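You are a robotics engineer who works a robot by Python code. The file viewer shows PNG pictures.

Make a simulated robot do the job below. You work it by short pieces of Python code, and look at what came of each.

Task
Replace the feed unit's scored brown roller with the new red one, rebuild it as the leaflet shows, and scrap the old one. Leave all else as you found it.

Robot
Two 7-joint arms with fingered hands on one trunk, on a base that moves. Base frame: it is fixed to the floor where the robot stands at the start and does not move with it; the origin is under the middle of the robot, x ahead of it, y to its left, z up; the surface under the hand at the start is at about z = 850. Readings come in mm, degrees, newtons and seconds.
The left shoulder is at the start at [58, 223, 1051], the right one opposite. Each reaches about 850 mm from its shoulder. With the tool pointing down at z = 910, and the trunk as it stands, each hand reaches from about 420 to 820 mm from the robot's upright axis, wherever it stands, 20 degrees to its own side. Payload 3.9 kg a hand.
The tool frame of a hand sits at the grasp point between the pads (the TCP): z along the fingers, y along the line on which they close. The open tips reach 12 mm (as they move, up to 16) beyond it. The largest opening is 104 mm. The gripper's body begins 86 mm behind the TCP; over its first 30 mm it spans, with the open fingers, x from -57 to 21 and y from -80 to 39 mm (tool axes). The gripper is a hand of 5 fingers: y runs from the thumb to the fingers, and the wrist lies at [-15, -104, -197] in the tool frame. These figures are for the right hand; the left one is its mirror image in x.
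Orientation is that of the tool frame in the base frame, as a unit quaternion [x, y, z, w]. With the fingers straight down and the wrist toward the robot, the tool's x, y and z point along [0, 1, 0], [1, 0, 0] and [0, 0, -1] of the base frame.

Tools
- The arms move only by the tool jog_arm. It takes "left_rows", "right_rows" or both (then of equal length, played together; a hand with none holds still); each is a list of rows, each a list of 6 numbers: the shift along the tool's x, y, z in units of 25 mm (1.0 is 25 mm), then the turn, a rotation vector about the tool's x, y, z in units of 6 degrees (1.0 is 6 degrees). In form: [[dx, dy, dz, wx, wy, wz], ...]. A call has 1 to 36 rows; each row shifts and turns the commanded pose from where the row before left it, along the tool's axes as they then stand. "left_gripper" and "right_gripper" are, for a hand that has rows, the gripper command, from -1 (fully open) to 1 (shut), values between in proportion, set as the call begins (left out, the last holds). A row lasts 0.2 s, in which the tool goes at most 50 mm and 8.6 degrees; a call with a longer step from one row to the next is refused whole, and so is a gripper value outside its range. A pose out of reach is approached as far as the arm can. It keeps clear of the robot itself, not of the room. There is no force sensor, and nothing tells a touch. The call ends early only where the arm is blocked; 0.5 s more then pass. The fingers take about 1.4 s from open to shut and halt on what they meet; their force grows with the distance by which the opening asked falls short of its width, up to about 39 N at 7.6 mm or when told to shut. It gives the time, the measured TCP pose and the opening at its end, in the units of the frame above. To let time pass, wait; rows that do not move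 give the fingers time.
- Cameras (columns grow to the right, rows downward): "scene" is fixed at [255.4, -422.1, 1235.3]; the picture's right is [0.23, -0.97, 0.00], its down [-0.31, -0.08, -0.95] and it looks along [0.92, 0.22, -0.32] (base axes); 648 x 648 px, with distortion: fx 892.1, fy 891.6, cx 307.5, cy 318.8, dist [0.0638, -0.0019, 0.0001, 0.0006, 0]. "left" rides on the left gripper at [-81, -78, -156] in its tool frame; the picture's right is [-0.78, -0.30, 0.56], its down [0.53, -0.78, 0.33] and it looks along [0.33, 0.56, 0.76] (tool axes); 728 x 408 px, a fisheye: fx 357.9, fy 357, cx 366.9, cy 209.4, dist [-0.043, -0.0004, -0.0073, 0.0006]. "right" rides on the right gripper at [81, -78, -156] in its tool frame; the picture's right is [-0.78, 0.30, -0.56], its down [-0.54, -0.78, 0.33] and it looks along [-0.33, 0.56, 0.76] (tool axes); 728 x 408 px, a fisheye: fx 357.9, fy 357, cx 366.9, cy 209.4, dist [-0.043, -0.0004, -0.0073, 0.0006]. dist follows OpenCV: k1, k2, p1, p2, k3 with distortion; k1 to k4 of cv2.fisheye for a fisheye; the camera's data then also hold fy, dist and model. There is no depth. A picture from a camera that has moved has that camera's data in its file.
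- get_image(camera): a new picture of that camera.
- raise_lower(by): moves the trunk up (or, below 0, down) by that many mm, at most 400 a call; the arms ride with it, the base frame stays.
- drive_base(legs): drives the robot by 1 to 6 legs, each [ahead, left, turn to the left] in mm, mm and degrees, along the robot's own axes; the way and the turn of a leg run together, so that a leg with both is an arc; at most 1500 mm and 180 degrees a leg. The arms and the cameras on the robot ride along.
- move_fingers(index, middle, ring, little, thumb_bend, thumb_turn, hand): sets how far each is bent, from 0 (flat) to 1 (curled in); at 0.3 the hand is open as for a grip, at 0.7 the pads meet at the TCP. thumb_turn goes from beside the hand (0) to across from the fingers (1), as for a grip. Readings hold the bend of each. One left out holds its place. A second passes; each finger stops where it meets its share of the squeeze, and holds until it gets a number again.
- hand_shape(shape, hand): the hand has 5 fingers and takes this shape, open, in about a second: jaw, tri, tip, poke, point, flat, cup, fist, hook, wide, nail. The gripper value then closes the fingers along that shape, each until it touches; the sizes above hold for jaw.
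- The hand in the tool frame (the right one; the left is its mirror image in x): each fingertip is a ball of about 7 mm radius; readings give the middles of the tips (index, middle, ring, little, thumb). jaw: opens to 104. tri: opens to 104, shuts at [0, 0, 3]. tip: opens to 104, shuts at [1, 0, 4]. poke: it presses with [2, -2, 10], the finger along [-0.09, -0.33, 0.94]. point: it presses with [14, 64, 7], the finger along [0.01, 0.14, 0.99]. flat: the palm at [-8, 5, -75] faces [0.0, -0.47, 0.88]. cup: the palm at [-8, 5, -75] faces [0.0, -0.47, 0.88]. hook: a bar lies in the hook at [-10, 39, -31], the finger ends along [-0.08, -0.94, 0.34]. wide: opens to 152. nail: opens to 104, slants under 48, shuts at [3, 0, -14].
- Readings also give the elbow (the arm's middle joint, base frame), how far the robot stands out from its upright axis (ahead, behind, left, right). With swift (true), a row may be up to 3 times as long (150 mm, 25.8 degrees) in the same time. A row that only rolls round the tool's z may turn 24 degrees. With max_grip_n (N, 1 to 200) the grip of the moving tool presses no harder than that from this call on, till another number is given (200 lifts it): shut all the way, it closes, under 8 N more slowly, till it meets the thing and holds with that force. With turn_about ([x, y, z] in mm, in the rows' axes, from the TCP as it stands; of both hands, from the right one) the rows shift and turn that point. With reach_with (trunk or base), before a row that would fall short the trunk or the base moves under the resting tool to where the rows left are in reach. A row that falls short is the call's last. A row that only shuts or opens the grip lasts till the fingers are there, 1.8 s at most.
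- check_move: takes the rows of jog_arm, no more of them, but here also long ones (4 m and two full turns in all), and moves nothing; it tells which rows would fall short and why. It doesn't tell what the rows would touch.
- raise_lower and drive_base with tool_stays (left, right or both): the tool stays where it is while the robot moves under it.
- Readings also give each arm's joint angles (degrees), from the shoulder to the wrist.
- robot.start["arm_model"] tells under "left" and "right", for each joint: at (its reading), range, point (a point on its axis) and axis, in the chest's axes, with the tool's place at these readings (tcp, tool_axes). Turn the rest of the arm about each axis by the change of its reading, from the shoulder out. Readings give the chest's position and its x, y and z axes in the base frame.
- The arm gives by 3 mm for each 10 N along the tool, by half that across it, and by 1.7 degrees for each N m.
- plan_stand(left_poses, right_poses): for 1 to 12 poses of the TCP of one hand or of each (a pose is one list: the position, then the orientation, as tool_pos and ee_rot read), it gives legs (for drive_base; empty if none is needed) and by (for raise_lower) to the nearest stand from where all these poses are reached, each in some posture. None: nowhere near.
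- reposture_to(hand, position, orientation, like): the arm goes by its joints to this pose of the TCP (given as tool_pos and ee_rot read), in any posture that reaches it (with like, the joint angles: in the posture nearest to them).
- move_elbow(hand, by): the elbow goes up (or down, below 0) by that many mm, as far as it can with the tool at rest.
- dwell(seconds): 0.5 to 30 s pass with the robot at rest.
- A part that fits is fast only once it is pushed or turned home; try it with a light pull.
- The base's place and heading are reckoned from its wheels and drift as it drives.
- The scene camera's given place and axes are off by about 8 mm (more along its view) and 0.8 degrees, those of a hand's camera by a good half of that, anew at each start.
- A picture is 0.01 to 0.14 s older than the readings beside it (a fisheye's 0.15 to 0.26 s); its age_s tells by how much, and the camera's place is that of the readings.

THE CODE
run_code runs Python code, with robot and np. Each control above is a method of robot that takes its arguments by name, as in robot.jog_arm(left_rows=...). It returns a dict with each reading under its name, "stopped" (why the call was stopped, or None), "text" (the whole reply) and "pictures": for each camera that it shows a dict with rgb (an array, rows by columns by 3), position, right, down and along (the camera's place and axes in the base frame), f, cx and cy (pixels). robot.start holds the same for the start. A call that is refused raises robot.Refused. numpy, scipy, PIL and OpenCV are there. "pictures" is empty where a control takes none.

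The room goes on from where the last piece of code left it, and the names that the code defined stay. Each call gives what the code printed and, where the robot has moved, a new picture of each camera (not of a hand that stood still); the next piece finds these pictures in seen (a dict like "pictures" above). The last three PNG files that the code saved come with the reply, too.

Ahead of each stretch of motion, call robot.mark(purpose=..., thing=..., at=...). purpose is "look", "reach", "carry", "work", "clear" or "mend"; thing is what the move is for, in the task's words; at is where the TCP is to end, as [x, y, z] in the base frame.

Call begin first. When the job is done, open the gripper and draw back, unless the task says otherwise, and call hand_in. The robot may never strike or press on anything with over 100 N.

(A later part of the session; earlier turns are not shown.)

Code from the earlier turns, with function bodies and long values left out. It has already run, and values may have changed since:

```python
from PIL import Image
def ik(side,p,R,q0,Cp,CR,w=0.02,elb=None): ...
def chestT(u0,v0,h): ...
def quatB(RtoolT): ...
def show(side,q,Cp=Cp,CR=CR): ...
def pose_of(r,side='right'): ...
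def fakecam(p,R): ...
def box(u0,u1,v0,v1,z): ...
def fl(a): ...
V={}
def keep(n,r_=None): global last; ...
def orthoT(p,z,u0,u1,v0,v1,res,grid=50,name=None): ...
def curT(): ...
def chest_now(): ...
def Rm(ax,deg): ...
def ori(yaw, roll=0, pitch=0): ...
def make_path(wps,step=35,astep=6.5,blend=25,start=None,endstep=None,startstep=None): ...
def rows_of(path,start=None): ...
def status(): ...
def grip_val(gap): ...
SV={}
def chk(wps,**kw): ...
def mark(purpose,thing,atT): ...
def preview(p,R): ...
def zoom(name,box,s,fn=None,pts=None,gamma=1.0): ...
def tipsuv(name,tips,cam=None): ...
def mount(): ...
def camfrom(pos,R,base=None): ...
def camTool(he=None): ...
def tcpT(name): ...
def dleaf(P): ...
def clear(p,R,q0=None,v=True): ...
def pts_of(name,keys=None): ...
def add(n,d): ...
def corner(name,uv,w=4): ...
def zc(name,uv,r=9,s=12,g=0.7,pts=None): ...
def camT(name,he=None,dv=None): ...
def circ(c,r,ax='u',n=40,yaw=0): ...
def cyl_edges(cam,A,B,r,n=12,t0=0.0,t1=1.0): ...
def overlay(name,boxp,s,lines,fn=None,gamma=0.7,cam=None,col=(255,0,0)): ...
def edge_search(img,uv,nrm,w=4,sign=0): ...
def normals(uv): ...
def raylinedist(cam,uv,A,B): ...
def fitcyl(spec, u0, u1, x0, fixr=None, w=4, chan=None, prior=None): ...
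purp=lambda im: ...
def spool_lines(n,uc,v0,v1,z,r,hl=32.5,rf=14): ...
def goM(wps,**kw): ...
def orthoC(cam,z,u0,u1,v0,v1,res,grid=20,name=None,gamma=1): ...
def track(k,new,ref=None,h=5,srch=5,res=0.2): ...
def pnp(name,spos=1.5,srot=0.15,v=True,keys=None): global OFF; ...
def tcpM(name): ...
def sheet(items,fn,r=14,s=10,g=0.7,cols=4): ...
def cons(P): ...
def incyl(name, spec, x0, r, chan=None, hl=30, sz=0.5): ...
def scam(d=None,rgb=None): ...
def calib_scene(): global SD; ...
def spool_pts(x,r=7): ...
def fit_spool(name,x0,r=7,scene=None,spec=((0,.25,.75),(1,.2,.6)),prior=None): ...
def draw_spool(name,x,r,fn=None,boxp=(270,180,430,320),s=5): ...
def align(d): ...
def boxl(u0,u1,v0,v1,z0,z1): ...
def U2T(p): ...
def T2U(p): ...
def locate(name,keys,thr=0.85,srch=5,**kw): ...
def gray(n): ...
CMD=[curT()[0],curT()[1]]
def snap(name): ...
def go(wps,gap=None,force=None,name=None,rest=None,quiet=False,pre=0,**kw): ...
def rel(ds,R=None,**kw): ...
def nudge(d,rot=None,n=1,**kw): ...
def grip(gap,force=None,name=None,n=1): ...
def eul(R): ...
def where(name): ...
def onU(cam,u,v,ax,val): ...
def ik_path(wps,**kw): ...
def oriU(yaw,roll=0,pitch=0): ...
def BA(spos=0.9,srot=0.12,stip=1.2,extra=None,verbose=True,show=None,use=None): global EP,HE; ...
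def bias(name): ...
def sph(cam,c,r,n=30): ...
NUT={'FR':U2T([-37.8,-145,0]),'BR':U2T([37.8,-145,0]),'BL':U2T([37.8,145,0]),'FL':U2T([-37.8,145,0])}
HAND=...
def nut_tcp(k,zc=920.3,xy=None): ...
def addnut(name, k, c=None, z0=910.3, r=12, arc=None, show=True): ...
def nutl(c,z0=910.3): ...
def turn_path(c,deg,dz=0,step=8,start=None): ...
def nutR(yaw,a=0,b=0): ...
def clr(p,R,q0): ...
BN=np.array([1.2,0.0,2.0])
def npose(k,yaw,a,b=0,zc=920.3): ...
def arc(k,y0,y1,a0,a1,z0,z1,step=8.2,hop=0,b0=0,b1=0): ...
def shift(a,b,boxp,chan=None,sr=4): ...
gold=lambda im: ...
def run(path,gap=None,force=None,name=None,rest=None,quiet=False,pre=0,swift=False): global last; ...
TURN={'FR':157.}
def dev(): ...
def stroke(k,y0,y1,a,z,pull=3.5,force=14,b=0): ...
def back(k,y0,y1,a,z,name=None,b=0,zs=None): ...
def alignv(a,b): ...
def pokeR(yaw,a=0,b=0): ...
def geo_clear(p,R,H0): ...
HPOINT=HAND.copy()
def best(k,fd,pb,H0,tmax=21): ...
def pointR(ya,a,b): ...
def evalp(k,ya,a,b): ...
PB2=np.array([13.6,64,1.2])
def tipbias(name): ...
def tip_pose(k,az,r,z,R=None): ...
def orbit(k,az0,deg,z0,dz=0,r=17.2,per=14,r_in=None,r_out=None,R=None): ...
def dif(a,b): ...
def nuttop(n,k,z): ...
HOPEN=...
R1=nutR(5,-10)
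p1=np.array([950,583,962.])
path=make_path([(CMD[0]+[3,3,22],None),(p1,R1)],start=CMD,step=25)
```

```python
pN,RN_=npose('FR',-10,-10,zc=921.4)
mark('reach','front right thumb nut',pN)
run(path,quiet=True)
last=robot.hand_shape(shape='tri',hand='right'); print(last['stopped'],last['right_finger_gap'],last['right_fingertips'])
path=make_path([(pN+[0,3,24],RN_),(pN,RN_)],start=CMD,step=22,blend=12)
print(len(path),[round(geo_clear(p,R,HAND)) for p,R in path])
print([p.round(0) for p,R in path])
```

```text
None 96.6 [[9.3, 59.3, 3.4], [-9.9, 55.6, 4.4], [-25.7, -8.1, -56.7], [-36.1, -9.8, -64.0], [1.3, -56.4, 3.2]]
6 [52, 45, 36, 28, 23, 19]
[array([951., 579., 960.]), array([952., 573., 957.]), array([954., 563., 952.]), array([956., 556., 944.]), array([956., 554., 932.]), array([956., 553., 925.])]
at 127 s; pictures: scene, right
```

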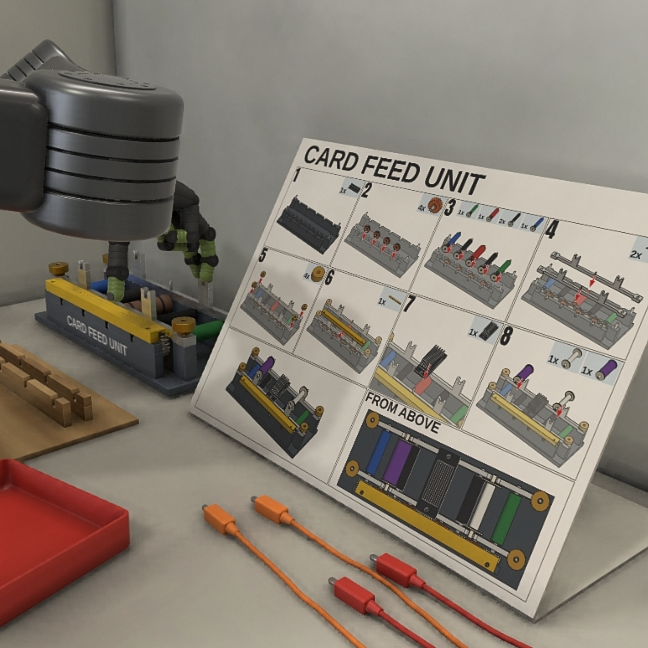

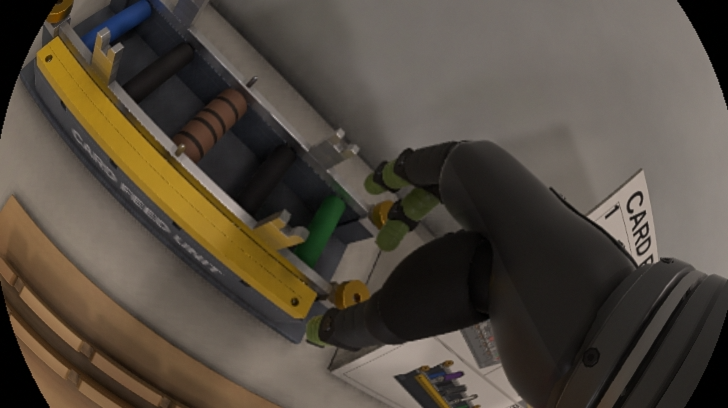

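```python
snap('r1'); print(shift(SV['g0'],SV['r1'],(176,311,191,336),gold,sr=6))
run(path,gap=33,force=14,pre=1,name='r2')
locate('r2',['nutFL','nutBL','nutBR','gholeL','gholeR','gBL','gFL','gBR','gFR','pinF','baseFL','baseFR','rackBL','rackBR']); where('r2')
p,R=tcpM('r2'); print('pad centre',p+R@[0,0.6,5.6],'nut',NUT['FR'])
zoom(SV['r2'],(140,280,230,370),10,'c.png'); zoom('r2',(280,130,460,290),6,'b.png',gamma=0.7)
```

```text
(0.08, -1.2, 1.0)
t 130.3 TCP [953.93 553.42 926.  ] yaw/roll/pitch [-10.12  -9.77   1.35] gap 33.2 stopped None
  q [32.0, 78.1, -35.5, 100.2, 40.8, -90.9, 78.7] elbow [ 740.13  310.38 1143.  ] chest [ 245.24  547.35 1199.  ]
  tips [[8.2, 22.0, 3.8], [-8.5, 24.2, 4.6], [-24.9, -7.5, -55.7], [-35.4, -7.8, -61.5], [-0.3, -23.9, 2.9]] [0.57, 0.57, 0.95, 0.96, 0.57, 1.0]
  read-cmd [-1.72  0.25  1.09] [ 0.08 -0.4   0.48]
{'nutBR': 0.96, 'gholeR': 0.92, 'gBR': 0.79, 'gFR': 0, 'pinF': 0, 'baseFR': 0.98}
r2 dv [ 3.7   0.04 -0.1   0.01  0.14 -0.2 ] TCP(model) [956.88 553.28 925.73] off [ 2.95 -0.14 -0.27] {'gholeR': (0.1, -0.5), 'nutBR': (0.0, 0.1), 'baseFR': (-0.1, 0.5)}
r2 true [956.88 553.28 925.73] [-10.32  -9.75   1.52] true-cmd [1.23 0.11 0.81] [ 0.09 -0.26  0.28]
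pad centre [957.32 552.22 920.21] nut [957.26 552.1    0.  ]
at 130 s; pictures: scene, right, c.png, b.png
```

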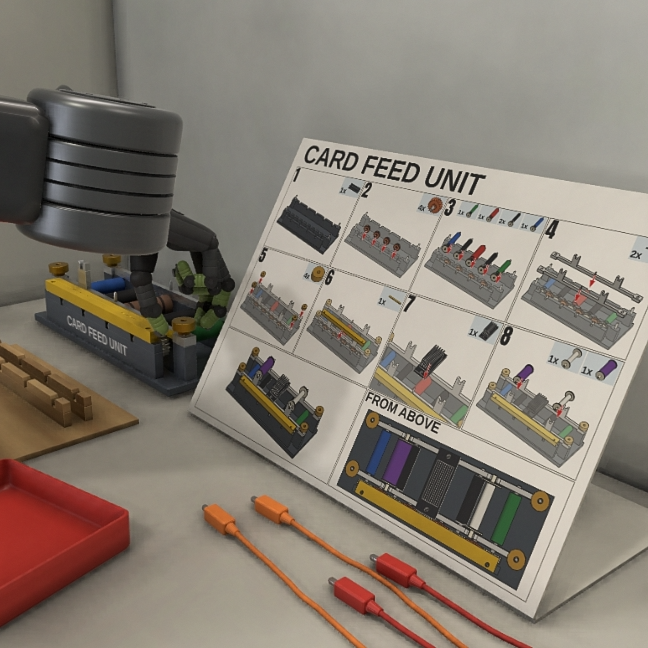

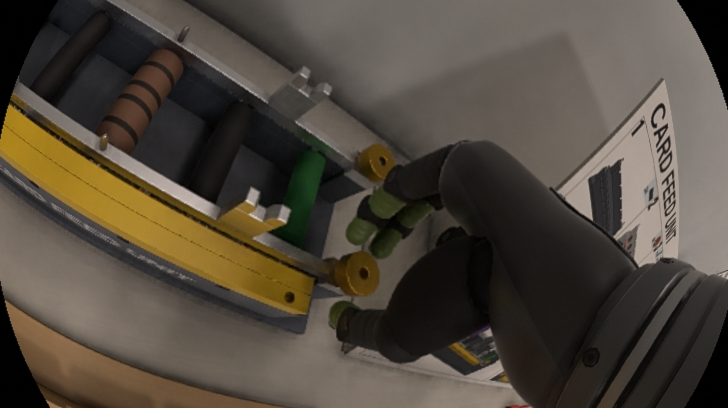

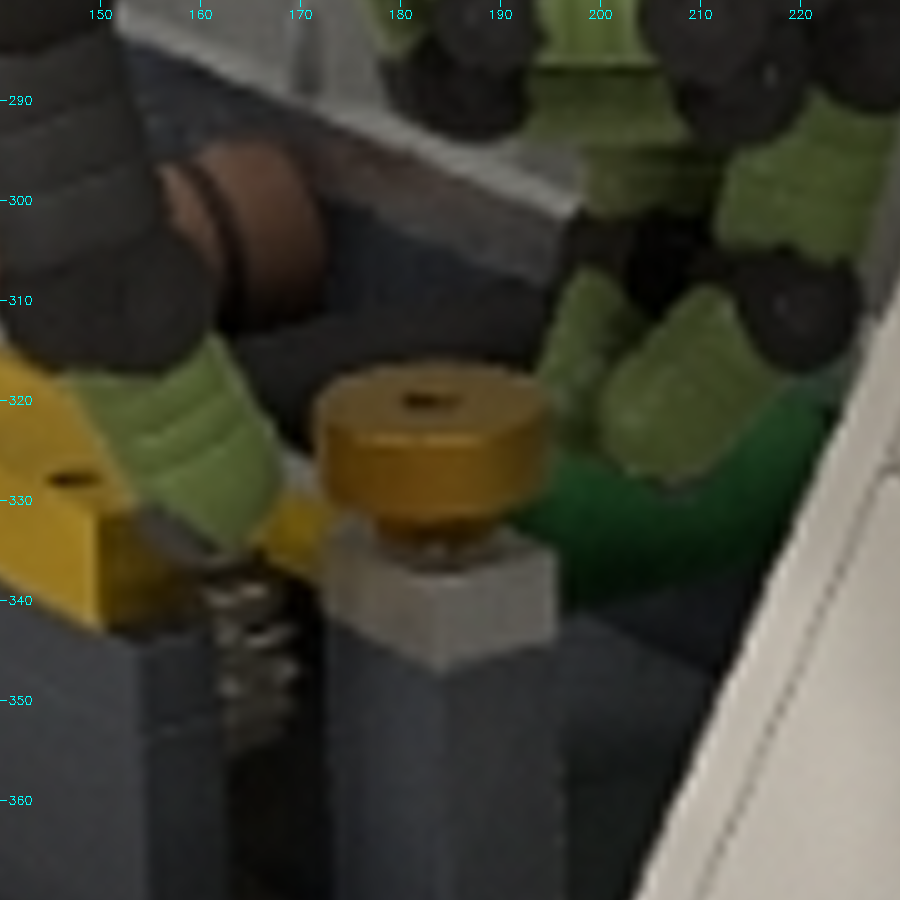

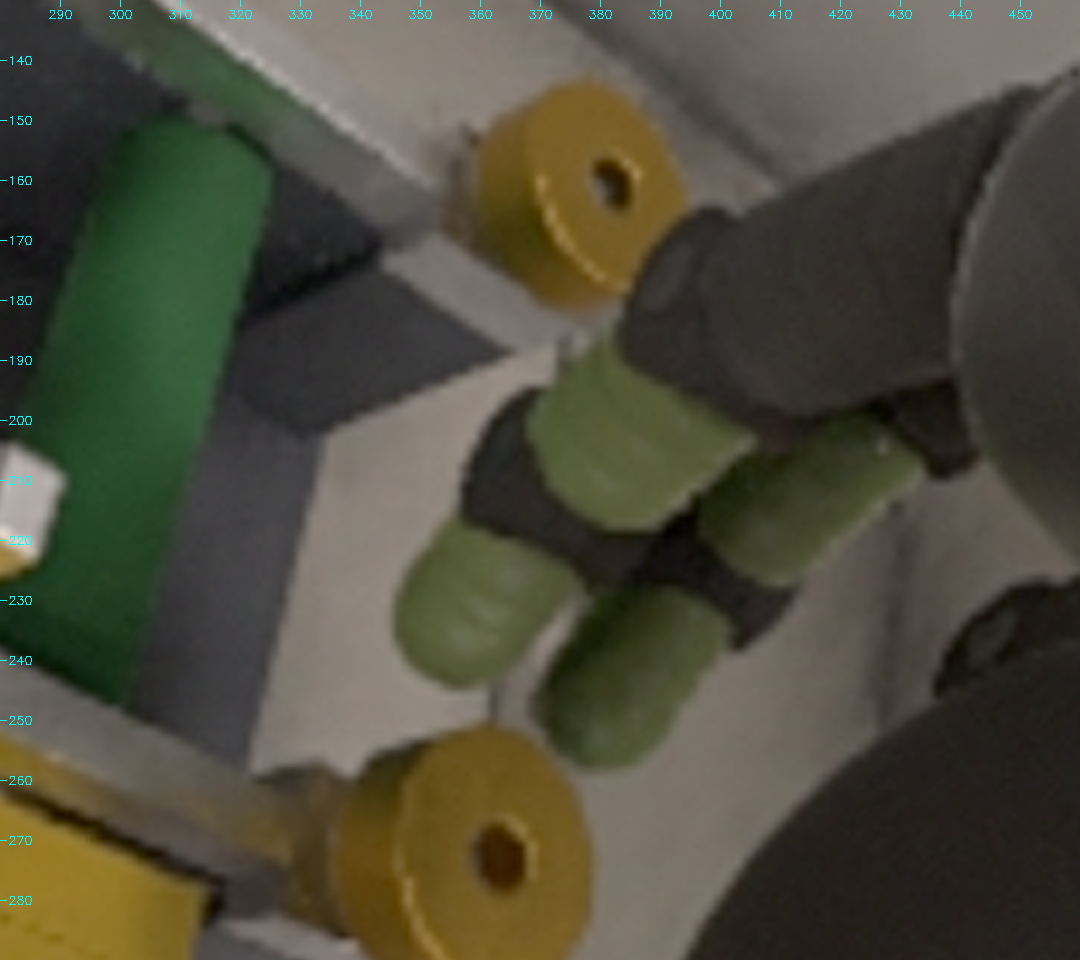

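```python
print(shift(SV['g0'],SV['r2'],(176,311,191,336),gold,sr=6))
mark('work','front right thumb nut',npose('FR',86,-10,zc=925)[0])
stroke('FR',-10,86,-10,921.9,pull=4); snap('r3')
print(shift(SV['g0'],SV['r3'],(174,311,183,336),gold,sr=7))
zoom(SV['r3'],(140,280,230,370),10,'c.png'); zoom('r3',(270,180,450,340),6,'b.png',gamma=0.7)
```

```text
(0.42, -1.16, 0.99)
t 134.1 turned 449 dev [ 0.94  0.11 -0.41] gap 17.1 [7.9, 14.8, 4.7] [0.7, -16.2, 3.5]
(-0.69, -1.15, 0.96)
at 134 s; pictures: scene, right, c.png, b.png
```

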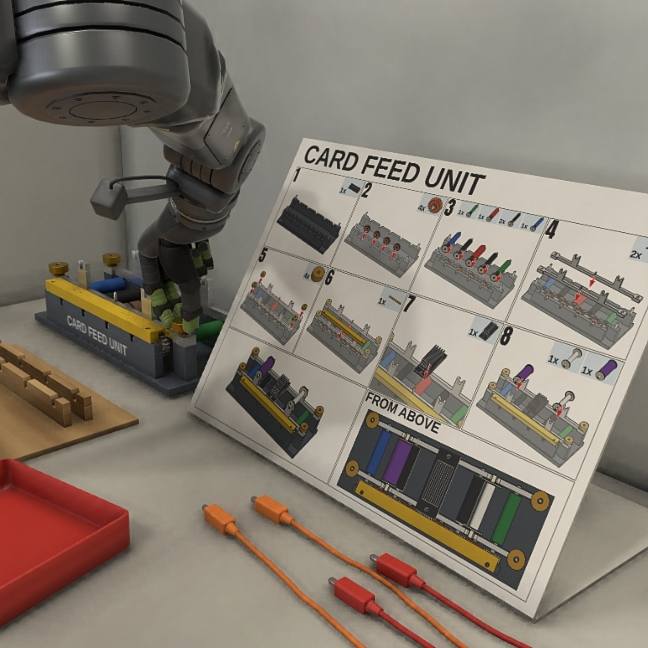

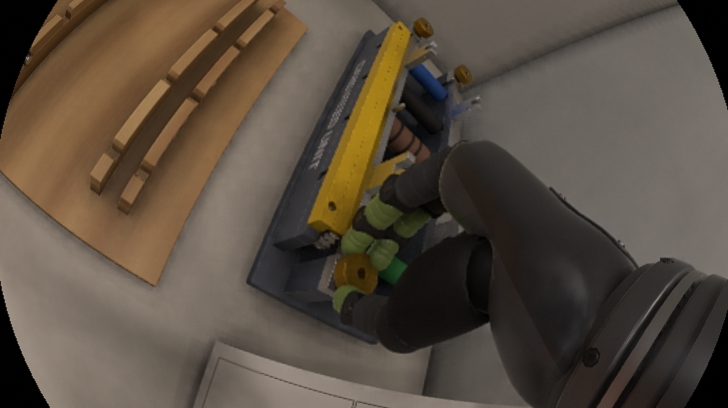

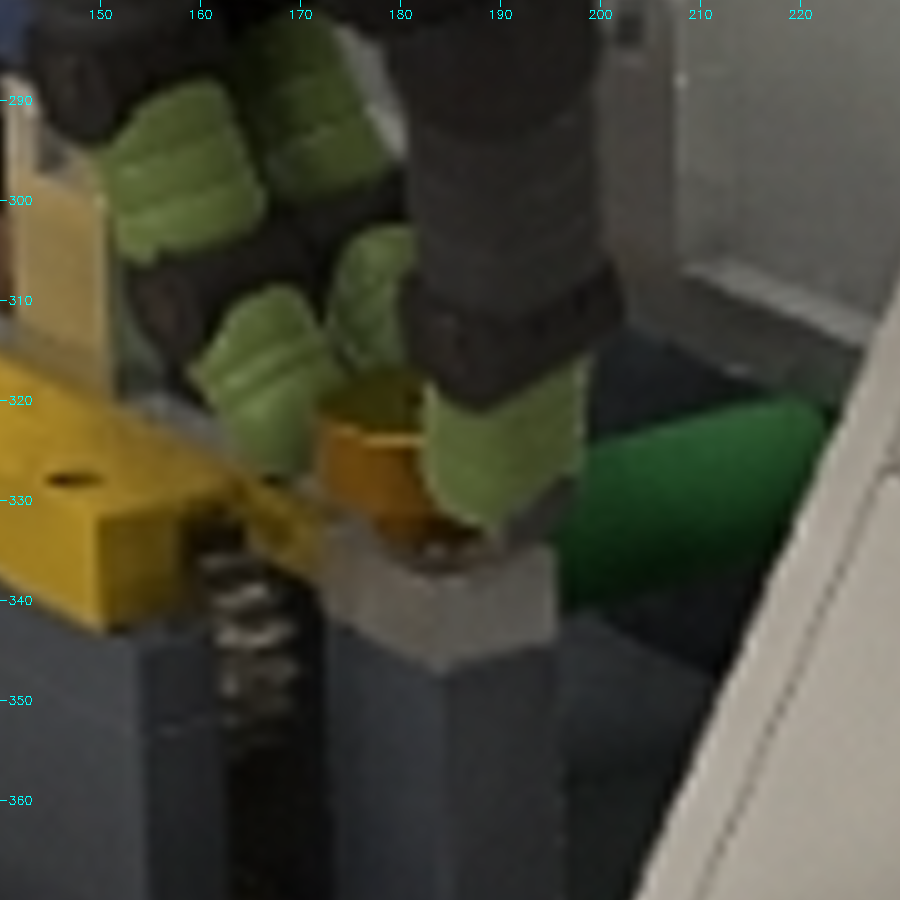

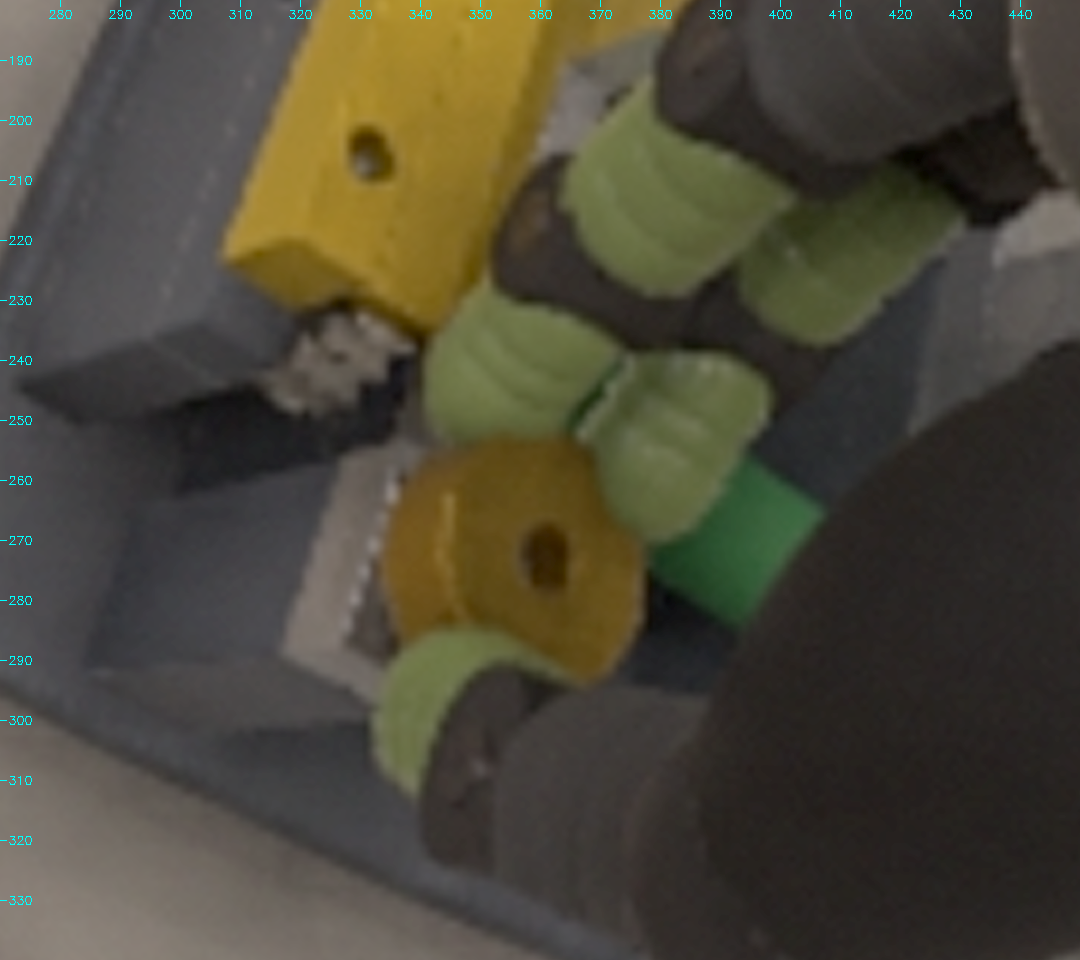

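```python
def sv(): return robot.get_image(camera='scene')['pictures']['scene']
RISE=[]
zc=922.0
for i in range(4):
    back('FR',86,-10,-10,zc,zs=zc+3); s=shift(SV['g0'],sv(),(176,311,191,336),gold,sr=7); print('open',s)
    stroke('FR',-10,86,-10,zc,pull=4); SV['s%d'%i]=sv(); s2=shift(SV['r3'],SV['s%d'%i],(173,318,181,335),gold,sr=7); print('held',s2)
    RISE.append((s[1],s2[1])); zc+=0.2
    if s2[1]<-0.2*(i+1)-1.2: print('free?'); break
snap('r4')
zoom(SV['r4'],(140,280,230,370),10,'c.png'); zoom('r4',(270,180,450,340),6,'b.png',gamma=0.7)
```

```text
open (0.62, -1.36, 0.99)
t 140.9 turned 545 dev [-0.04 -2.16 -0.21] gap 18.0 [9.1, 15.3, 3.6] [0.9, -14.6, 2.1]
held (0.16, -0.27, 1.0)
open (0.43, -1.58, 1.0)
t 147.6 turned 641 dev [-0.5  -1.15  0.09] gap 16.3 [8.4, 14.8, 4.0] [2.0, -14.2, 3.0]
held (0.19, -0.4, 1.0)
open (0.52, -1.81, 0.99)
t 154.7 turned 737 dev [ 1.28 -1.61  1.39] gap 15.9 [8.9, 14.9, 3.9] [1.2, -15.3, 2.8]
held (0.12, -0.65, 1.0)
open (0.37, -2.12, 0.99)
t 161.3 turned 833 dev [-0.62 -0.98 -0.61] gap 18.1 [8.5, 15.7, 3.0] [2.0, -14.9, 2.3]
held (0.25, -0.74, 0.99)
at 161 s; pictures: scene, c.png, b.png
```

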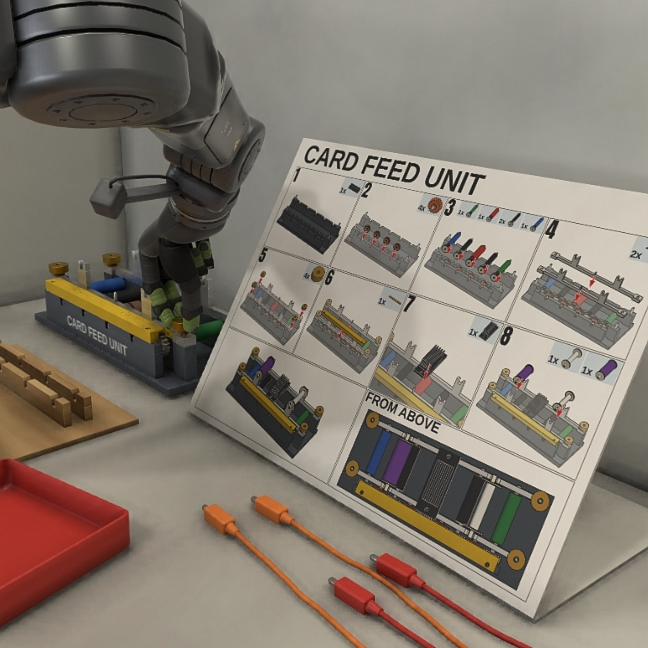

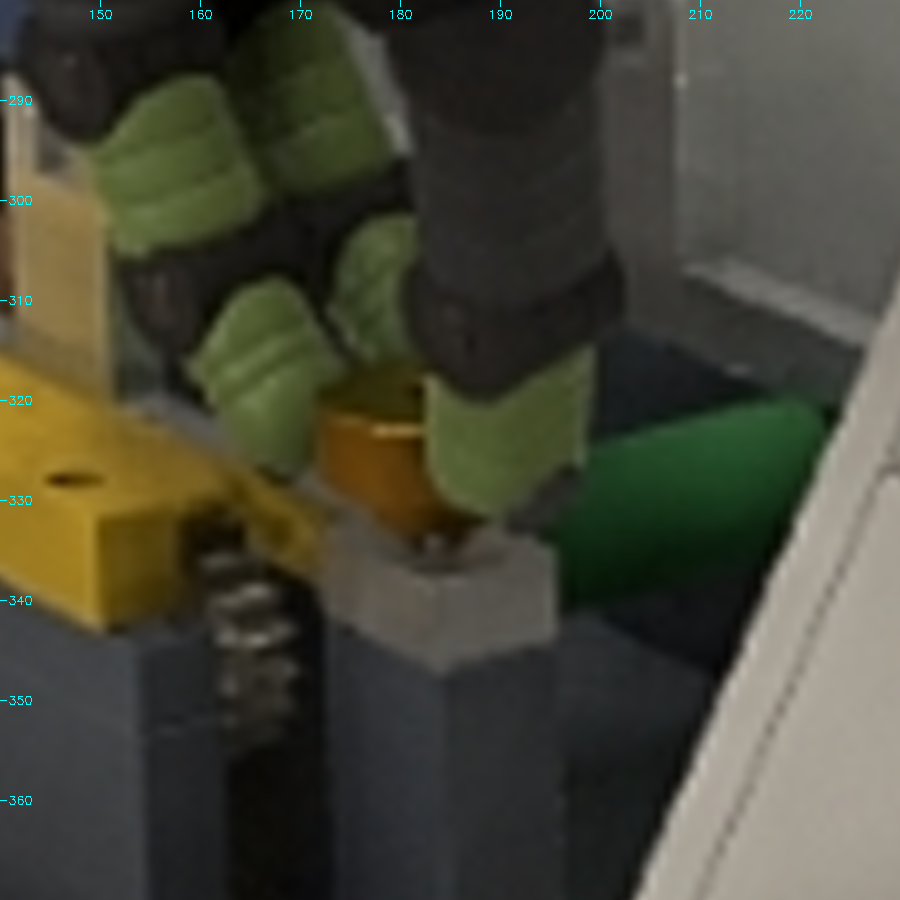

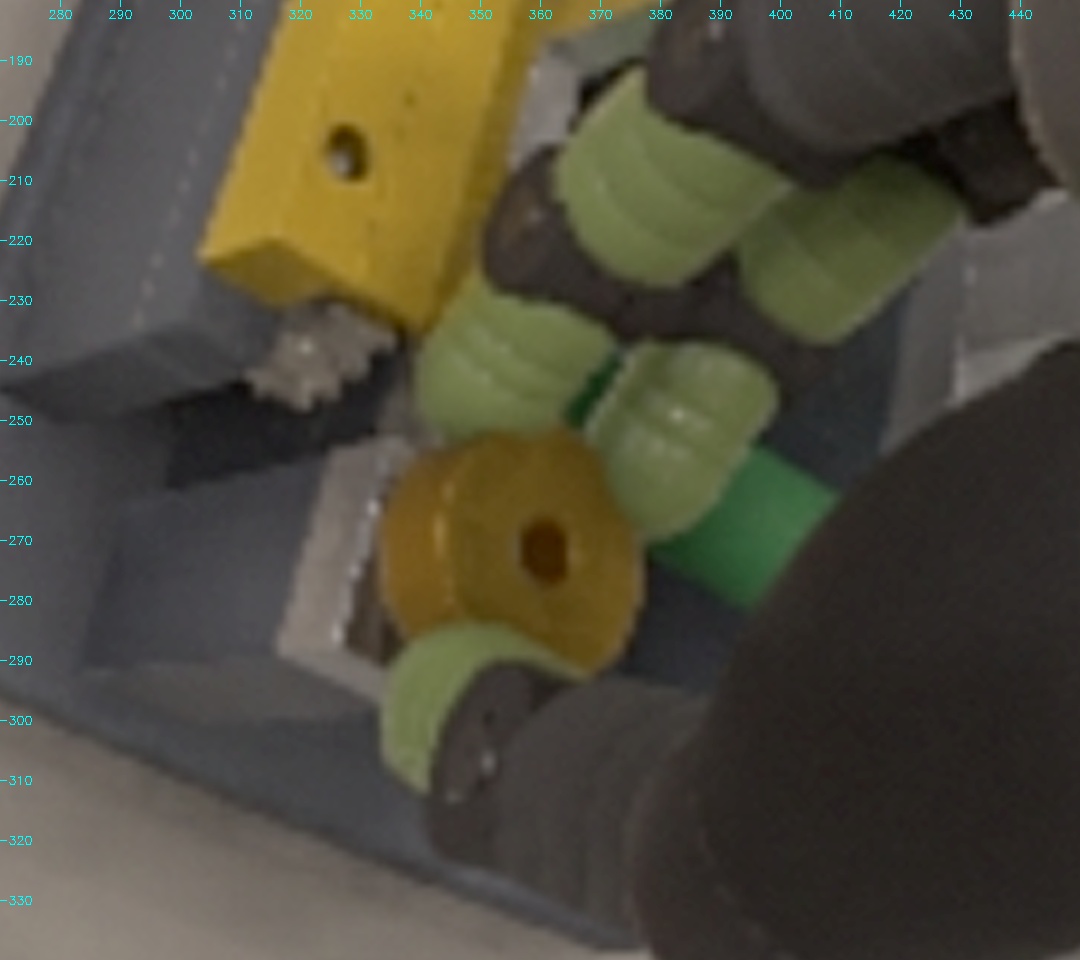

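```python
LENS=np.array([(-13,-13),(-6.5,-11),(0,-10),(6.5,-11),(13,-13),(19,-2),(20,9),(12,8.5),(4,9),(-4,10.5),(-12,10.5),(-20,11),(-19,-2)],float)
def lens_pose(k,yaw,a,n,zc,b=0,B=None):
    p,R=npose(k,yaw,a,b,zc); ey=R[:,1].copy(); ey[2]=0; ey/=np.linalg.norm(ey); ex=np.array([-ey[1],ey[0],0])
    return p-ex*n[0]-ey*(n[1]-0.6)-(0 if B is None else np.array(B)),R
for ya in (0,15,30,45,60,75,86):
    for a in (0,-5,-10):
        q=last['right_joint angles']; cl=[]
        for n in LENS[[0,4,6,11]]:
            q,e,d1,d2=clr(*lens_pose('FR',ya,a,n,923),q); cl.append((e,d1))
        cl=np.array(cl); print(ya,a,'err %.1f leaf %.0f'%(cl[:,0].max(),cl[:,1].min()),q.round(0))
print(shift(SV['g0'],SV['r4'],(65,310,130,350),None,sr=3))
```

```text
0 0 err 0.0 leaf -9 [-25. 113.  -5. 106.  56. -51. 101.]
0 -5 err 0.0 leaf -5 [-31. 116.  -1. 105.  59. -54.  99.]
0 -10 err 0.0 leaf 1 [-36. 121.   1. 103.  62. -55.  99.]
15 0 err 0.0 leaf -4 [ 37.  94. -52. 107.  52. -56.  70.]
15 -5 err 0.1 leaf -0 [-18. 109. -10. 107.  54. -48.  83.]
15 -10 err 0.0 leaf 5 [-26. 113.  -4. 107.  54. -51.  85.]
30 0 err 0.0 leaf -2 [ 37.  98. -55. 106.  61. -42.  52.]
30 -5 err 0.0 leaf 1 [ 37.  96. -53. 107.  55. -49.  54.]
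30 -10 err 0.0 leaf 6 [ 36.  94. -51. 108.  50. -55.  54.]
45 0 err 0.0 leaf 9 [ 34. 101. -55. 102.  79. -32.  24.]
45 -5 err 0.0 leaf 15 [ 36. 100. -56. 105.  68. -36.  31.]
45 -10 err 0.0 leaf 18 [ 37.  99. -56. 107.  59. -41.  37.]
60 0 err 0.0 leaf 10 [ 29. 102. -52.  97. 108. -29. -15.]
60 -5 err 0.0 leaf 21 [ 31. 102. -53. 100.  94. -28.  -4.]
60 -10 err 0.0 leaf 32 [ 34. 102. -56. 104.  79. -29.   7.]
75 0 err 0.0 leaf 12 [ 33.  99. -54.  89. 126. -38. -46.]
75 -5 err 0.0 leaf 20 [ 31. 101. -53.  94. 120. -32. -42.]
75 -10 err 0.0 leaf 24 [ 29. 103. -53.  98. 112. -27. -35.]
86 0 err 0.0 leaf 4 [ 35.  96. -54.  83. 131. -48. -61.]
86 -5 err 0.0 leaf 10 [ 34.  99. -55.  88. 130. -41. -61.]
86 -10 err 0.0 leaf 14 [ 33. 101. -56.  93. 127. -34. -60.]
(-0.02, 0.05, 0.94)
at 161 s; pictures: none, as the robot has not moved
```

```python
def fing(g):
    h=g/2+7; k=np.interp(g,[0,33,104],[1.15,0.95,0.25]); S=[]
    for x,sg in ((8.5,1),(-8.5,1),(0,-1)):
        r=7.2 if sg>0 else 8.2
        S+=[[x,sg*h,6,r],[x,sg*(h+7*k),-2,r+.3],[x,sg*(h+14*k),-10,r+1.3],[x,sg*(h+19*k),-22,r+1.5],[x,sg*(h+23*k),-36,r+2.5]]
    return np.array(S,float)
def ubox(u0,u1,v0,v1,z0,z1): return (np.array([u0,v0,z0],float),np.array([u1,v1,z1],float))
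UBX={'guard':ubox(-66,-46.7,-124.7,124.7,890,913.5),'frail':ubox(-41.5,-34.6,-155,155,890,910.3),'brail':ubox(34.6,41.5,-155,155,890,910.3)}
for a_,su in (('F',-1),('B',1)):
    for b_,sv_ in (('L',1),('R',-1)):
        UBX['post'+a_+b_]=ubox(su*38-3.5,su*38+3.5,sv_*75-10,sv_*75+10,900,943.5)
        UBX['blk'+a_+b_]=ubox(su*37.8-8,su*37.8+8,sv_*145-10,sv_*145+10,890,910.3)
        UBX['nut'+a_+b_]=ubox(su*37.8-12,su*37.8+12,sv_*145-12,sv_*145+12,910,925)
    UBX['pin'+a_]=ubox(su*38-2,su*38+2,-2,2,900,922)
def uclear(p,R,g,skip=()):
    S=fing(g); P=S[:,:3]@R.T+p; PU=np.array([T2U(x) for x in P]); out={}
    for k,(lo,hi) in UBX.items():
        if k in skip: continue
        d=np.linalg.norm(PU-np.clip(PU,lo,hi),axis=1)-S[:,3]; out[k]=d.min()
    k=min(out,key=out.get); return round(out[k],1),k,out
print(T2U([957.26,552.1,920]))
for ya in (25,35,45,55,65):
    for a in (-6,-10):
        q=np.array([37,96,-53,107,55,-49,54.]); res=[]
        for n in LENS*[0.85,1]:
            p,R=lens_pose('FR',ya,a,n,923); c,r_=chest_now(); q,e,pts=ik('right',p,R,q,c,r_)
            H=HAND[:,:3]@R.T+p; dl=dleaf(H)-HAND[:,3]; da=(dleaf(np.linspace(pts[3],pts[5],10))-np.linspace(68,50,10)).min()
            o=uclear(p+BN,R,33,('nutFR',))[2]
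            res.append((dl.min(),dl.argmin(),da,o['postFR'],o['guard']))
        res=np.array(res); i=res[:,0].argmin(); print(ya,a,'leaf %.0f (sphere %d) arm %.0f post %.0f guard %.1f'%(res[i,0],res[i,1],res[:,2].min(),res[:,3].min(),res[:,4].min()))
```

```text
[ -37.8 -145.   920. ]
25 -6 leaf 2 (sphere 2) arm 125 post 17 guard 5.4
25 -10 leaf 7 (sphere 2) arm 131 post 15 guard 5.0
35 -6 leaf 8 (sphere 2) arm 117 post 12 guard 2.2
35 -10 leaf 12 (sphere 2) arm 124 post 10 guard 1.7
45 -6 leaf 17 (sphere 2) arm 107 post 5 guard 1.0
45 -10 leaf 20 (sphere 2) arm 116 post 3 guard 0.4
55 -6 leaf 27 (sphere 2) arm 96 post 2 guard 1.0
55 -10 leaf 28 (sphere 2) arm 106 post 0 guard 0.4
65 -6 leaf 25 (sphere 7) arm 83 post -3 guard 1.0
65 -10 leaf 34 (sphere 7) arm 94 post -3 guard 0.4
at 161 s; pictures: none, as the robot has not moved
```

```python
LZ=LENS*[0.88,1]
path=arc('FR',86,40,-10,-6,926.5,924.5,step=14)
path+=[lens_pose('FR',40,-6,(-9,-5),924.5)]
cyc=[lens_pose('FR',40,-6,n,924.5) for n in LZ]
path+=cyc[1:]+[(p+[0,0,0.6],R) for p,R in cyc]
print(len(path))
mark('work','front right thumb nut',path[-1][0])
run(path,gap=33,pre=2,swift=True,name='r5')
print(shift(SV['g0'],SV['r5'],(180,311,194,336),gold,sr=7), shift(SV['g0'],SV['r5'],(65,310,130,350),None,sr=3))
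zoom(SV['r5'],(140,280,230,370),10,'c.png'); zoom('r5',(270,180,450,340),6,'b.png',gamma=0.7)
```

```text
31
t 169.3 TCP [945.56 564.53 931.5 ] yaw/roll/pitch [39.84 -4.35 -3.93] gap 33.7 stopped None
  q [23.0, 98.5, -42.3, 103.4, 63.6, -38.9, 39.3] elbow [ 715.88  261.77 1240.8 ] chest [ 244.57  546.4  1201.5 ]
  tips [[9.3, 22.8, 4.0], [-8.8, 23.3, 3.4], [-24.8, -6.8, -54.4], [-36.0, -7.9, -62.2], [-1.2, -24.9, 2.9]] [0.57, 0.58, 0.95, 0.96, 0.56, 1.0]
  read-cmd [-1.02 -2.19  2.83] [ 0.27 -0.09  0.15]
(0.02, -1.96, 0.95) (-0.02, 0.06, 0.95)
at 169 s; pictures: scene, right, c.png, b.png
```

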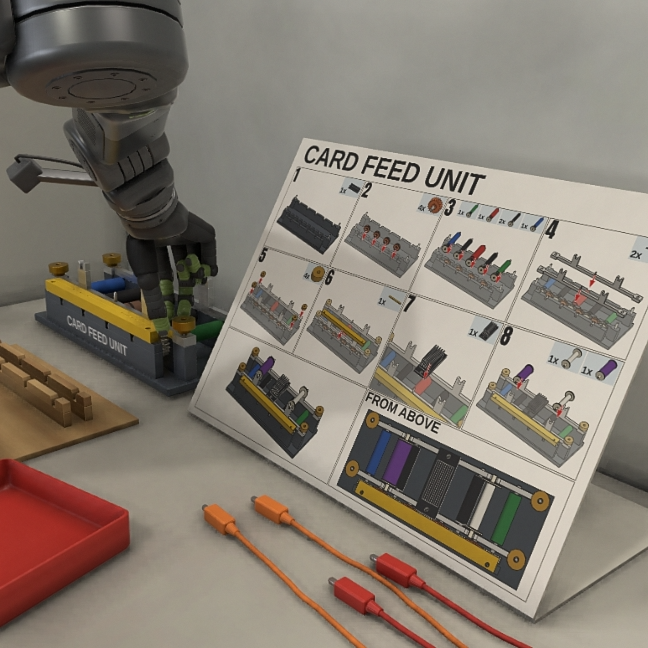

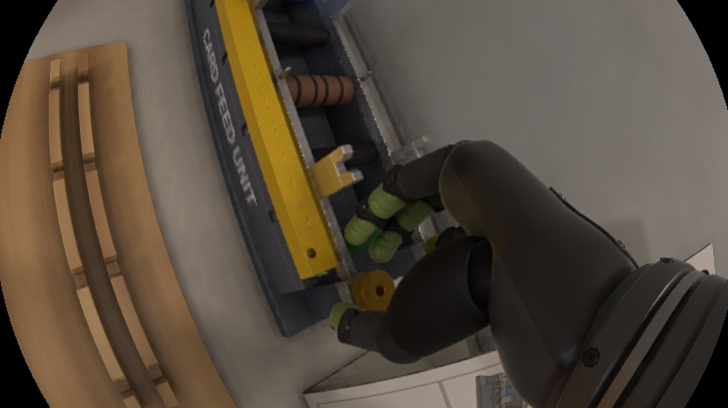

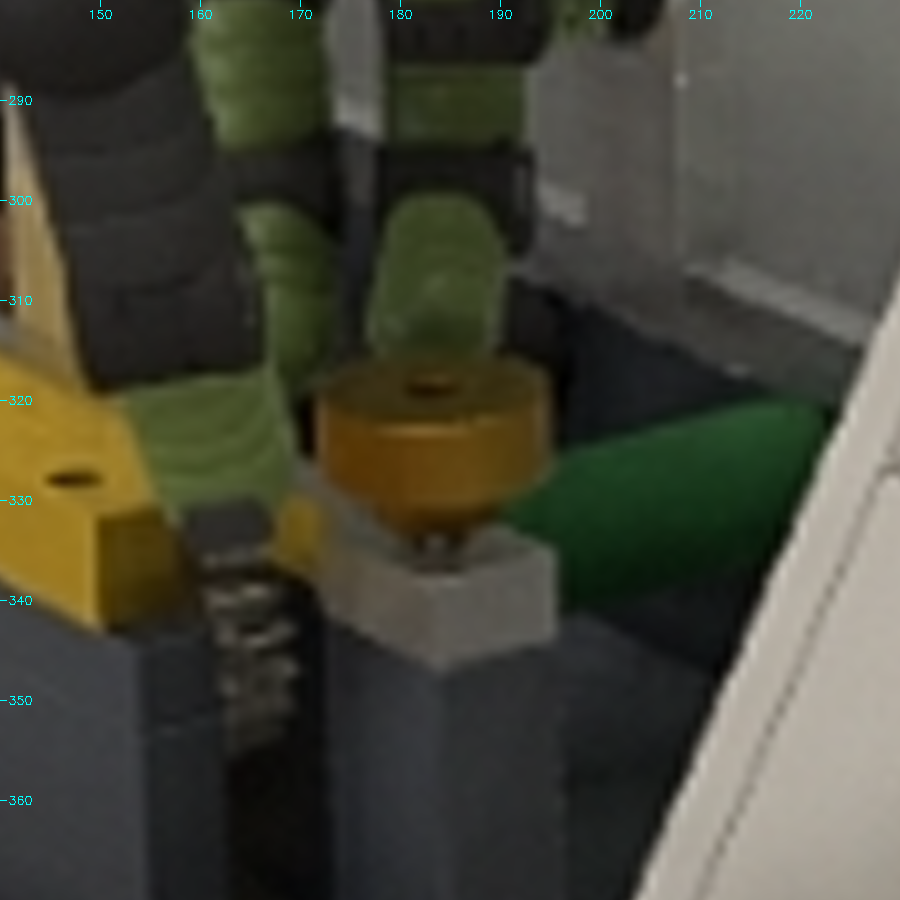

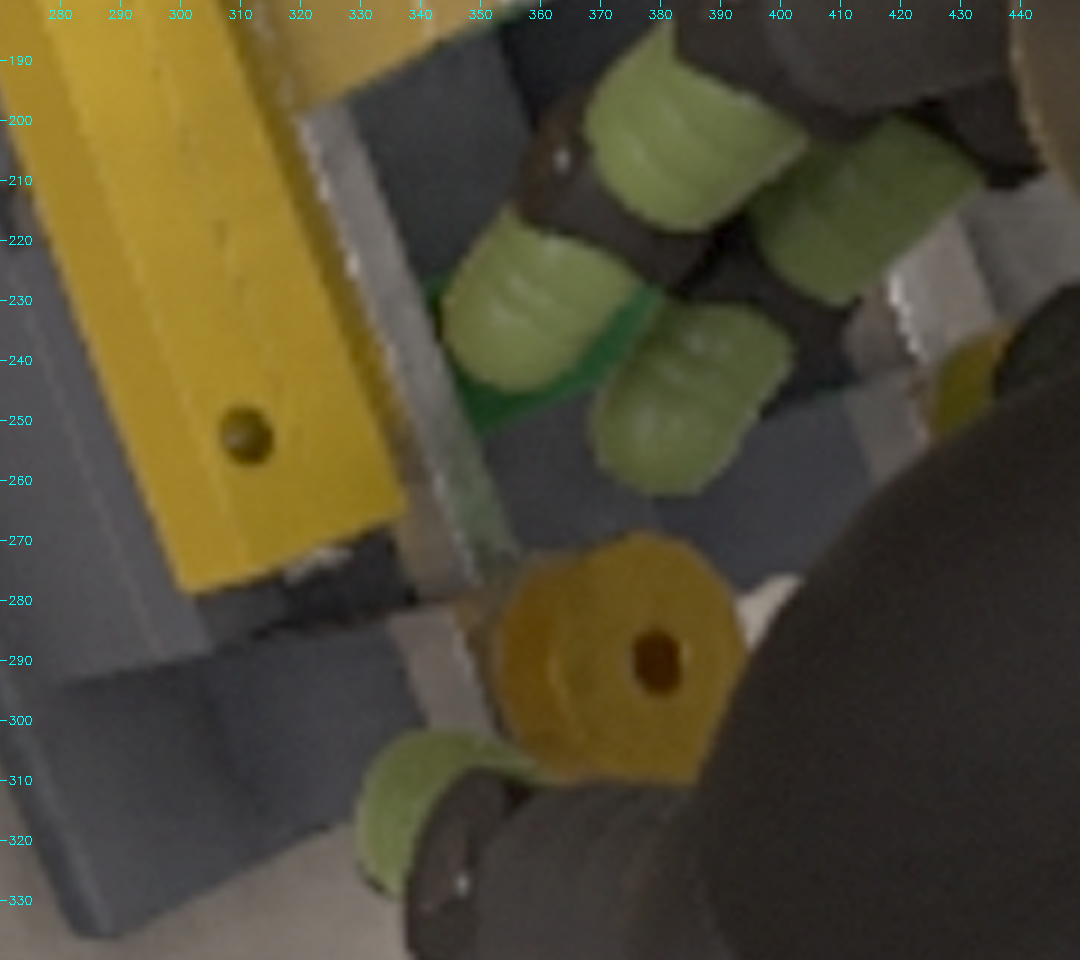

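```python
for n in ['r1','r2','r5']:
    print(n,[shift(SV['g0'],SV[n],b,c,sr=7) for b,c in (((176,311,191,336),gold),((176,319,191,331),None),((178,318,189,324),None),((178,322,189,328),None))])
locate('r5',['nutFL','nutBL','nutBR','gholeL','gholeR','gBL','gFL','gBR','gFR','pinF','baseFL','baseFR','rackBL','rackBR']); p,R=where('r5')
print('pad centre',p+R@[0,0.6,5.6])
ims=[zoom(SV[n],(166,308,202,348),10) for n in ('g0','r1','r2','r5')]
Image.fromarray(np.hstack(ims)).save('a.png')
```

```text
r1 [(0.08, -1.2, 1.0), (-0.02, -1.18, 0.86), (0.01, -1.02, 0.8), (0.27, -1.26, 0.81)]
r2 [(0.42, -1.16, 0.99), (0.15, -1.24, 0.9), (-0.13, -1.12, 0.8), (0.11, -1.25, 0.87)]
r5 [(0.53, -2.02, 0.96), (0.63, -2.08, 0.42), (0.25, -2.22, 0.74), (0.82, -2.11, 0.59)]
{'nutBR': 0.36, 'gholeR': 0.96, 'gBR': 0.79, 'gFR': 0.93, 'pinF': 0.84, 'baseFR': 0.97, 'rackBL': 0.95}
r5 dv [ 1.85  0.8  -0.26 -0.34 -0.03  0.58] TCP(model) [947.71 565.7  931.43] off [ 2.15  1.17 -0.07] {'gholeR': (-1.3, -0.1), 'gFR': (1.1, -0.1), 'rackBL': (-0.2, 0.2), 'baseFR': (0.2, 0.1)}
r5 true [947.71 565.7  931.43] [40.44 -4.65 -4.01] true-cmd [ 1.13 -1.02  2.76] [-0.07 -0.12  0.73]
pad centre [948.56 565.63 925.87]
at 169 s; pictures: a.png
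```

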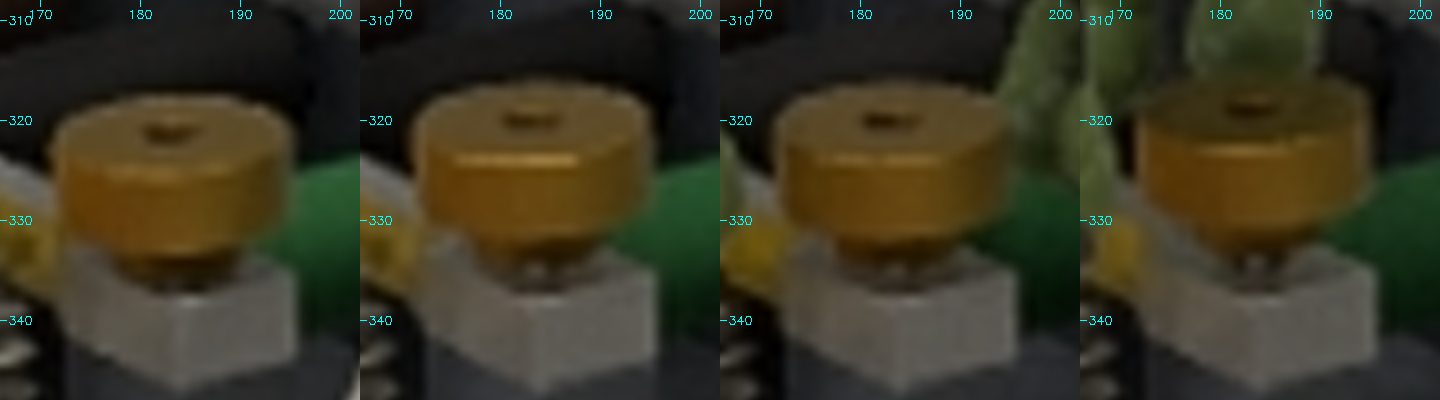

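```python
path=[lens_pose('FR',36,-7,(-9,0),924.5)]+arc('FR',32,-10,-8,-10,924,922.6,step=15)
mark('work','front right thumb nut',npose('FR',86,-10,zc=930)[0])
run(path,gap=33,swift=True,quiet=True); SV['s5']=sv(); print(shift(SV['g0'],SV['s5'],(176,311,191,336),gold,sr=7))
run(arc('FR',-10,86,-10,-10,924,930,step=14),gap=10,force=18,pre=3,swift=True,name='r6'); TURN['FR']+=96
print('held',shift(SV['r3'],SV['r6'],(173,318,181,335),gold,sr=9))
zoom(SV['r6'],(140,280,230,370),10,'c.png'); zoom('r6',(270,180,450,340),6,'b.png',gamma=0.7)
```

```text
(0.79, -2.29, 0.99)
t 174.2 TCP [954.83 550.02 936.7 ] yaw/roll/pitch [85.66 -0.76 -9.84] gap 16.8 stopped None
  q [32.6, 97.8, -51.0, 87.5, 124.5, -39.2, -59.5] elbow [ 712.66  258.18 1230.6 ] chest [ 243.31  545.4  1200.2 ]
  tips [[8.7, 13.5, 3.8], [-10.7, 15.4, 3.5], [-25.0, -3.7, -66.0], [-36.7, -5.8, -71.7], [-1.6, -16.2, 1.6]] [0.66, 0.64, 1.0, 1.0, 0.62, 1.0]
  read-cmd [-0.22 -1.56  3.19] [0.   0.13 0.04]
held (2.38, -9.0, 0.95)
at 174 s; pictures: scene, right, c.png, b.png
```

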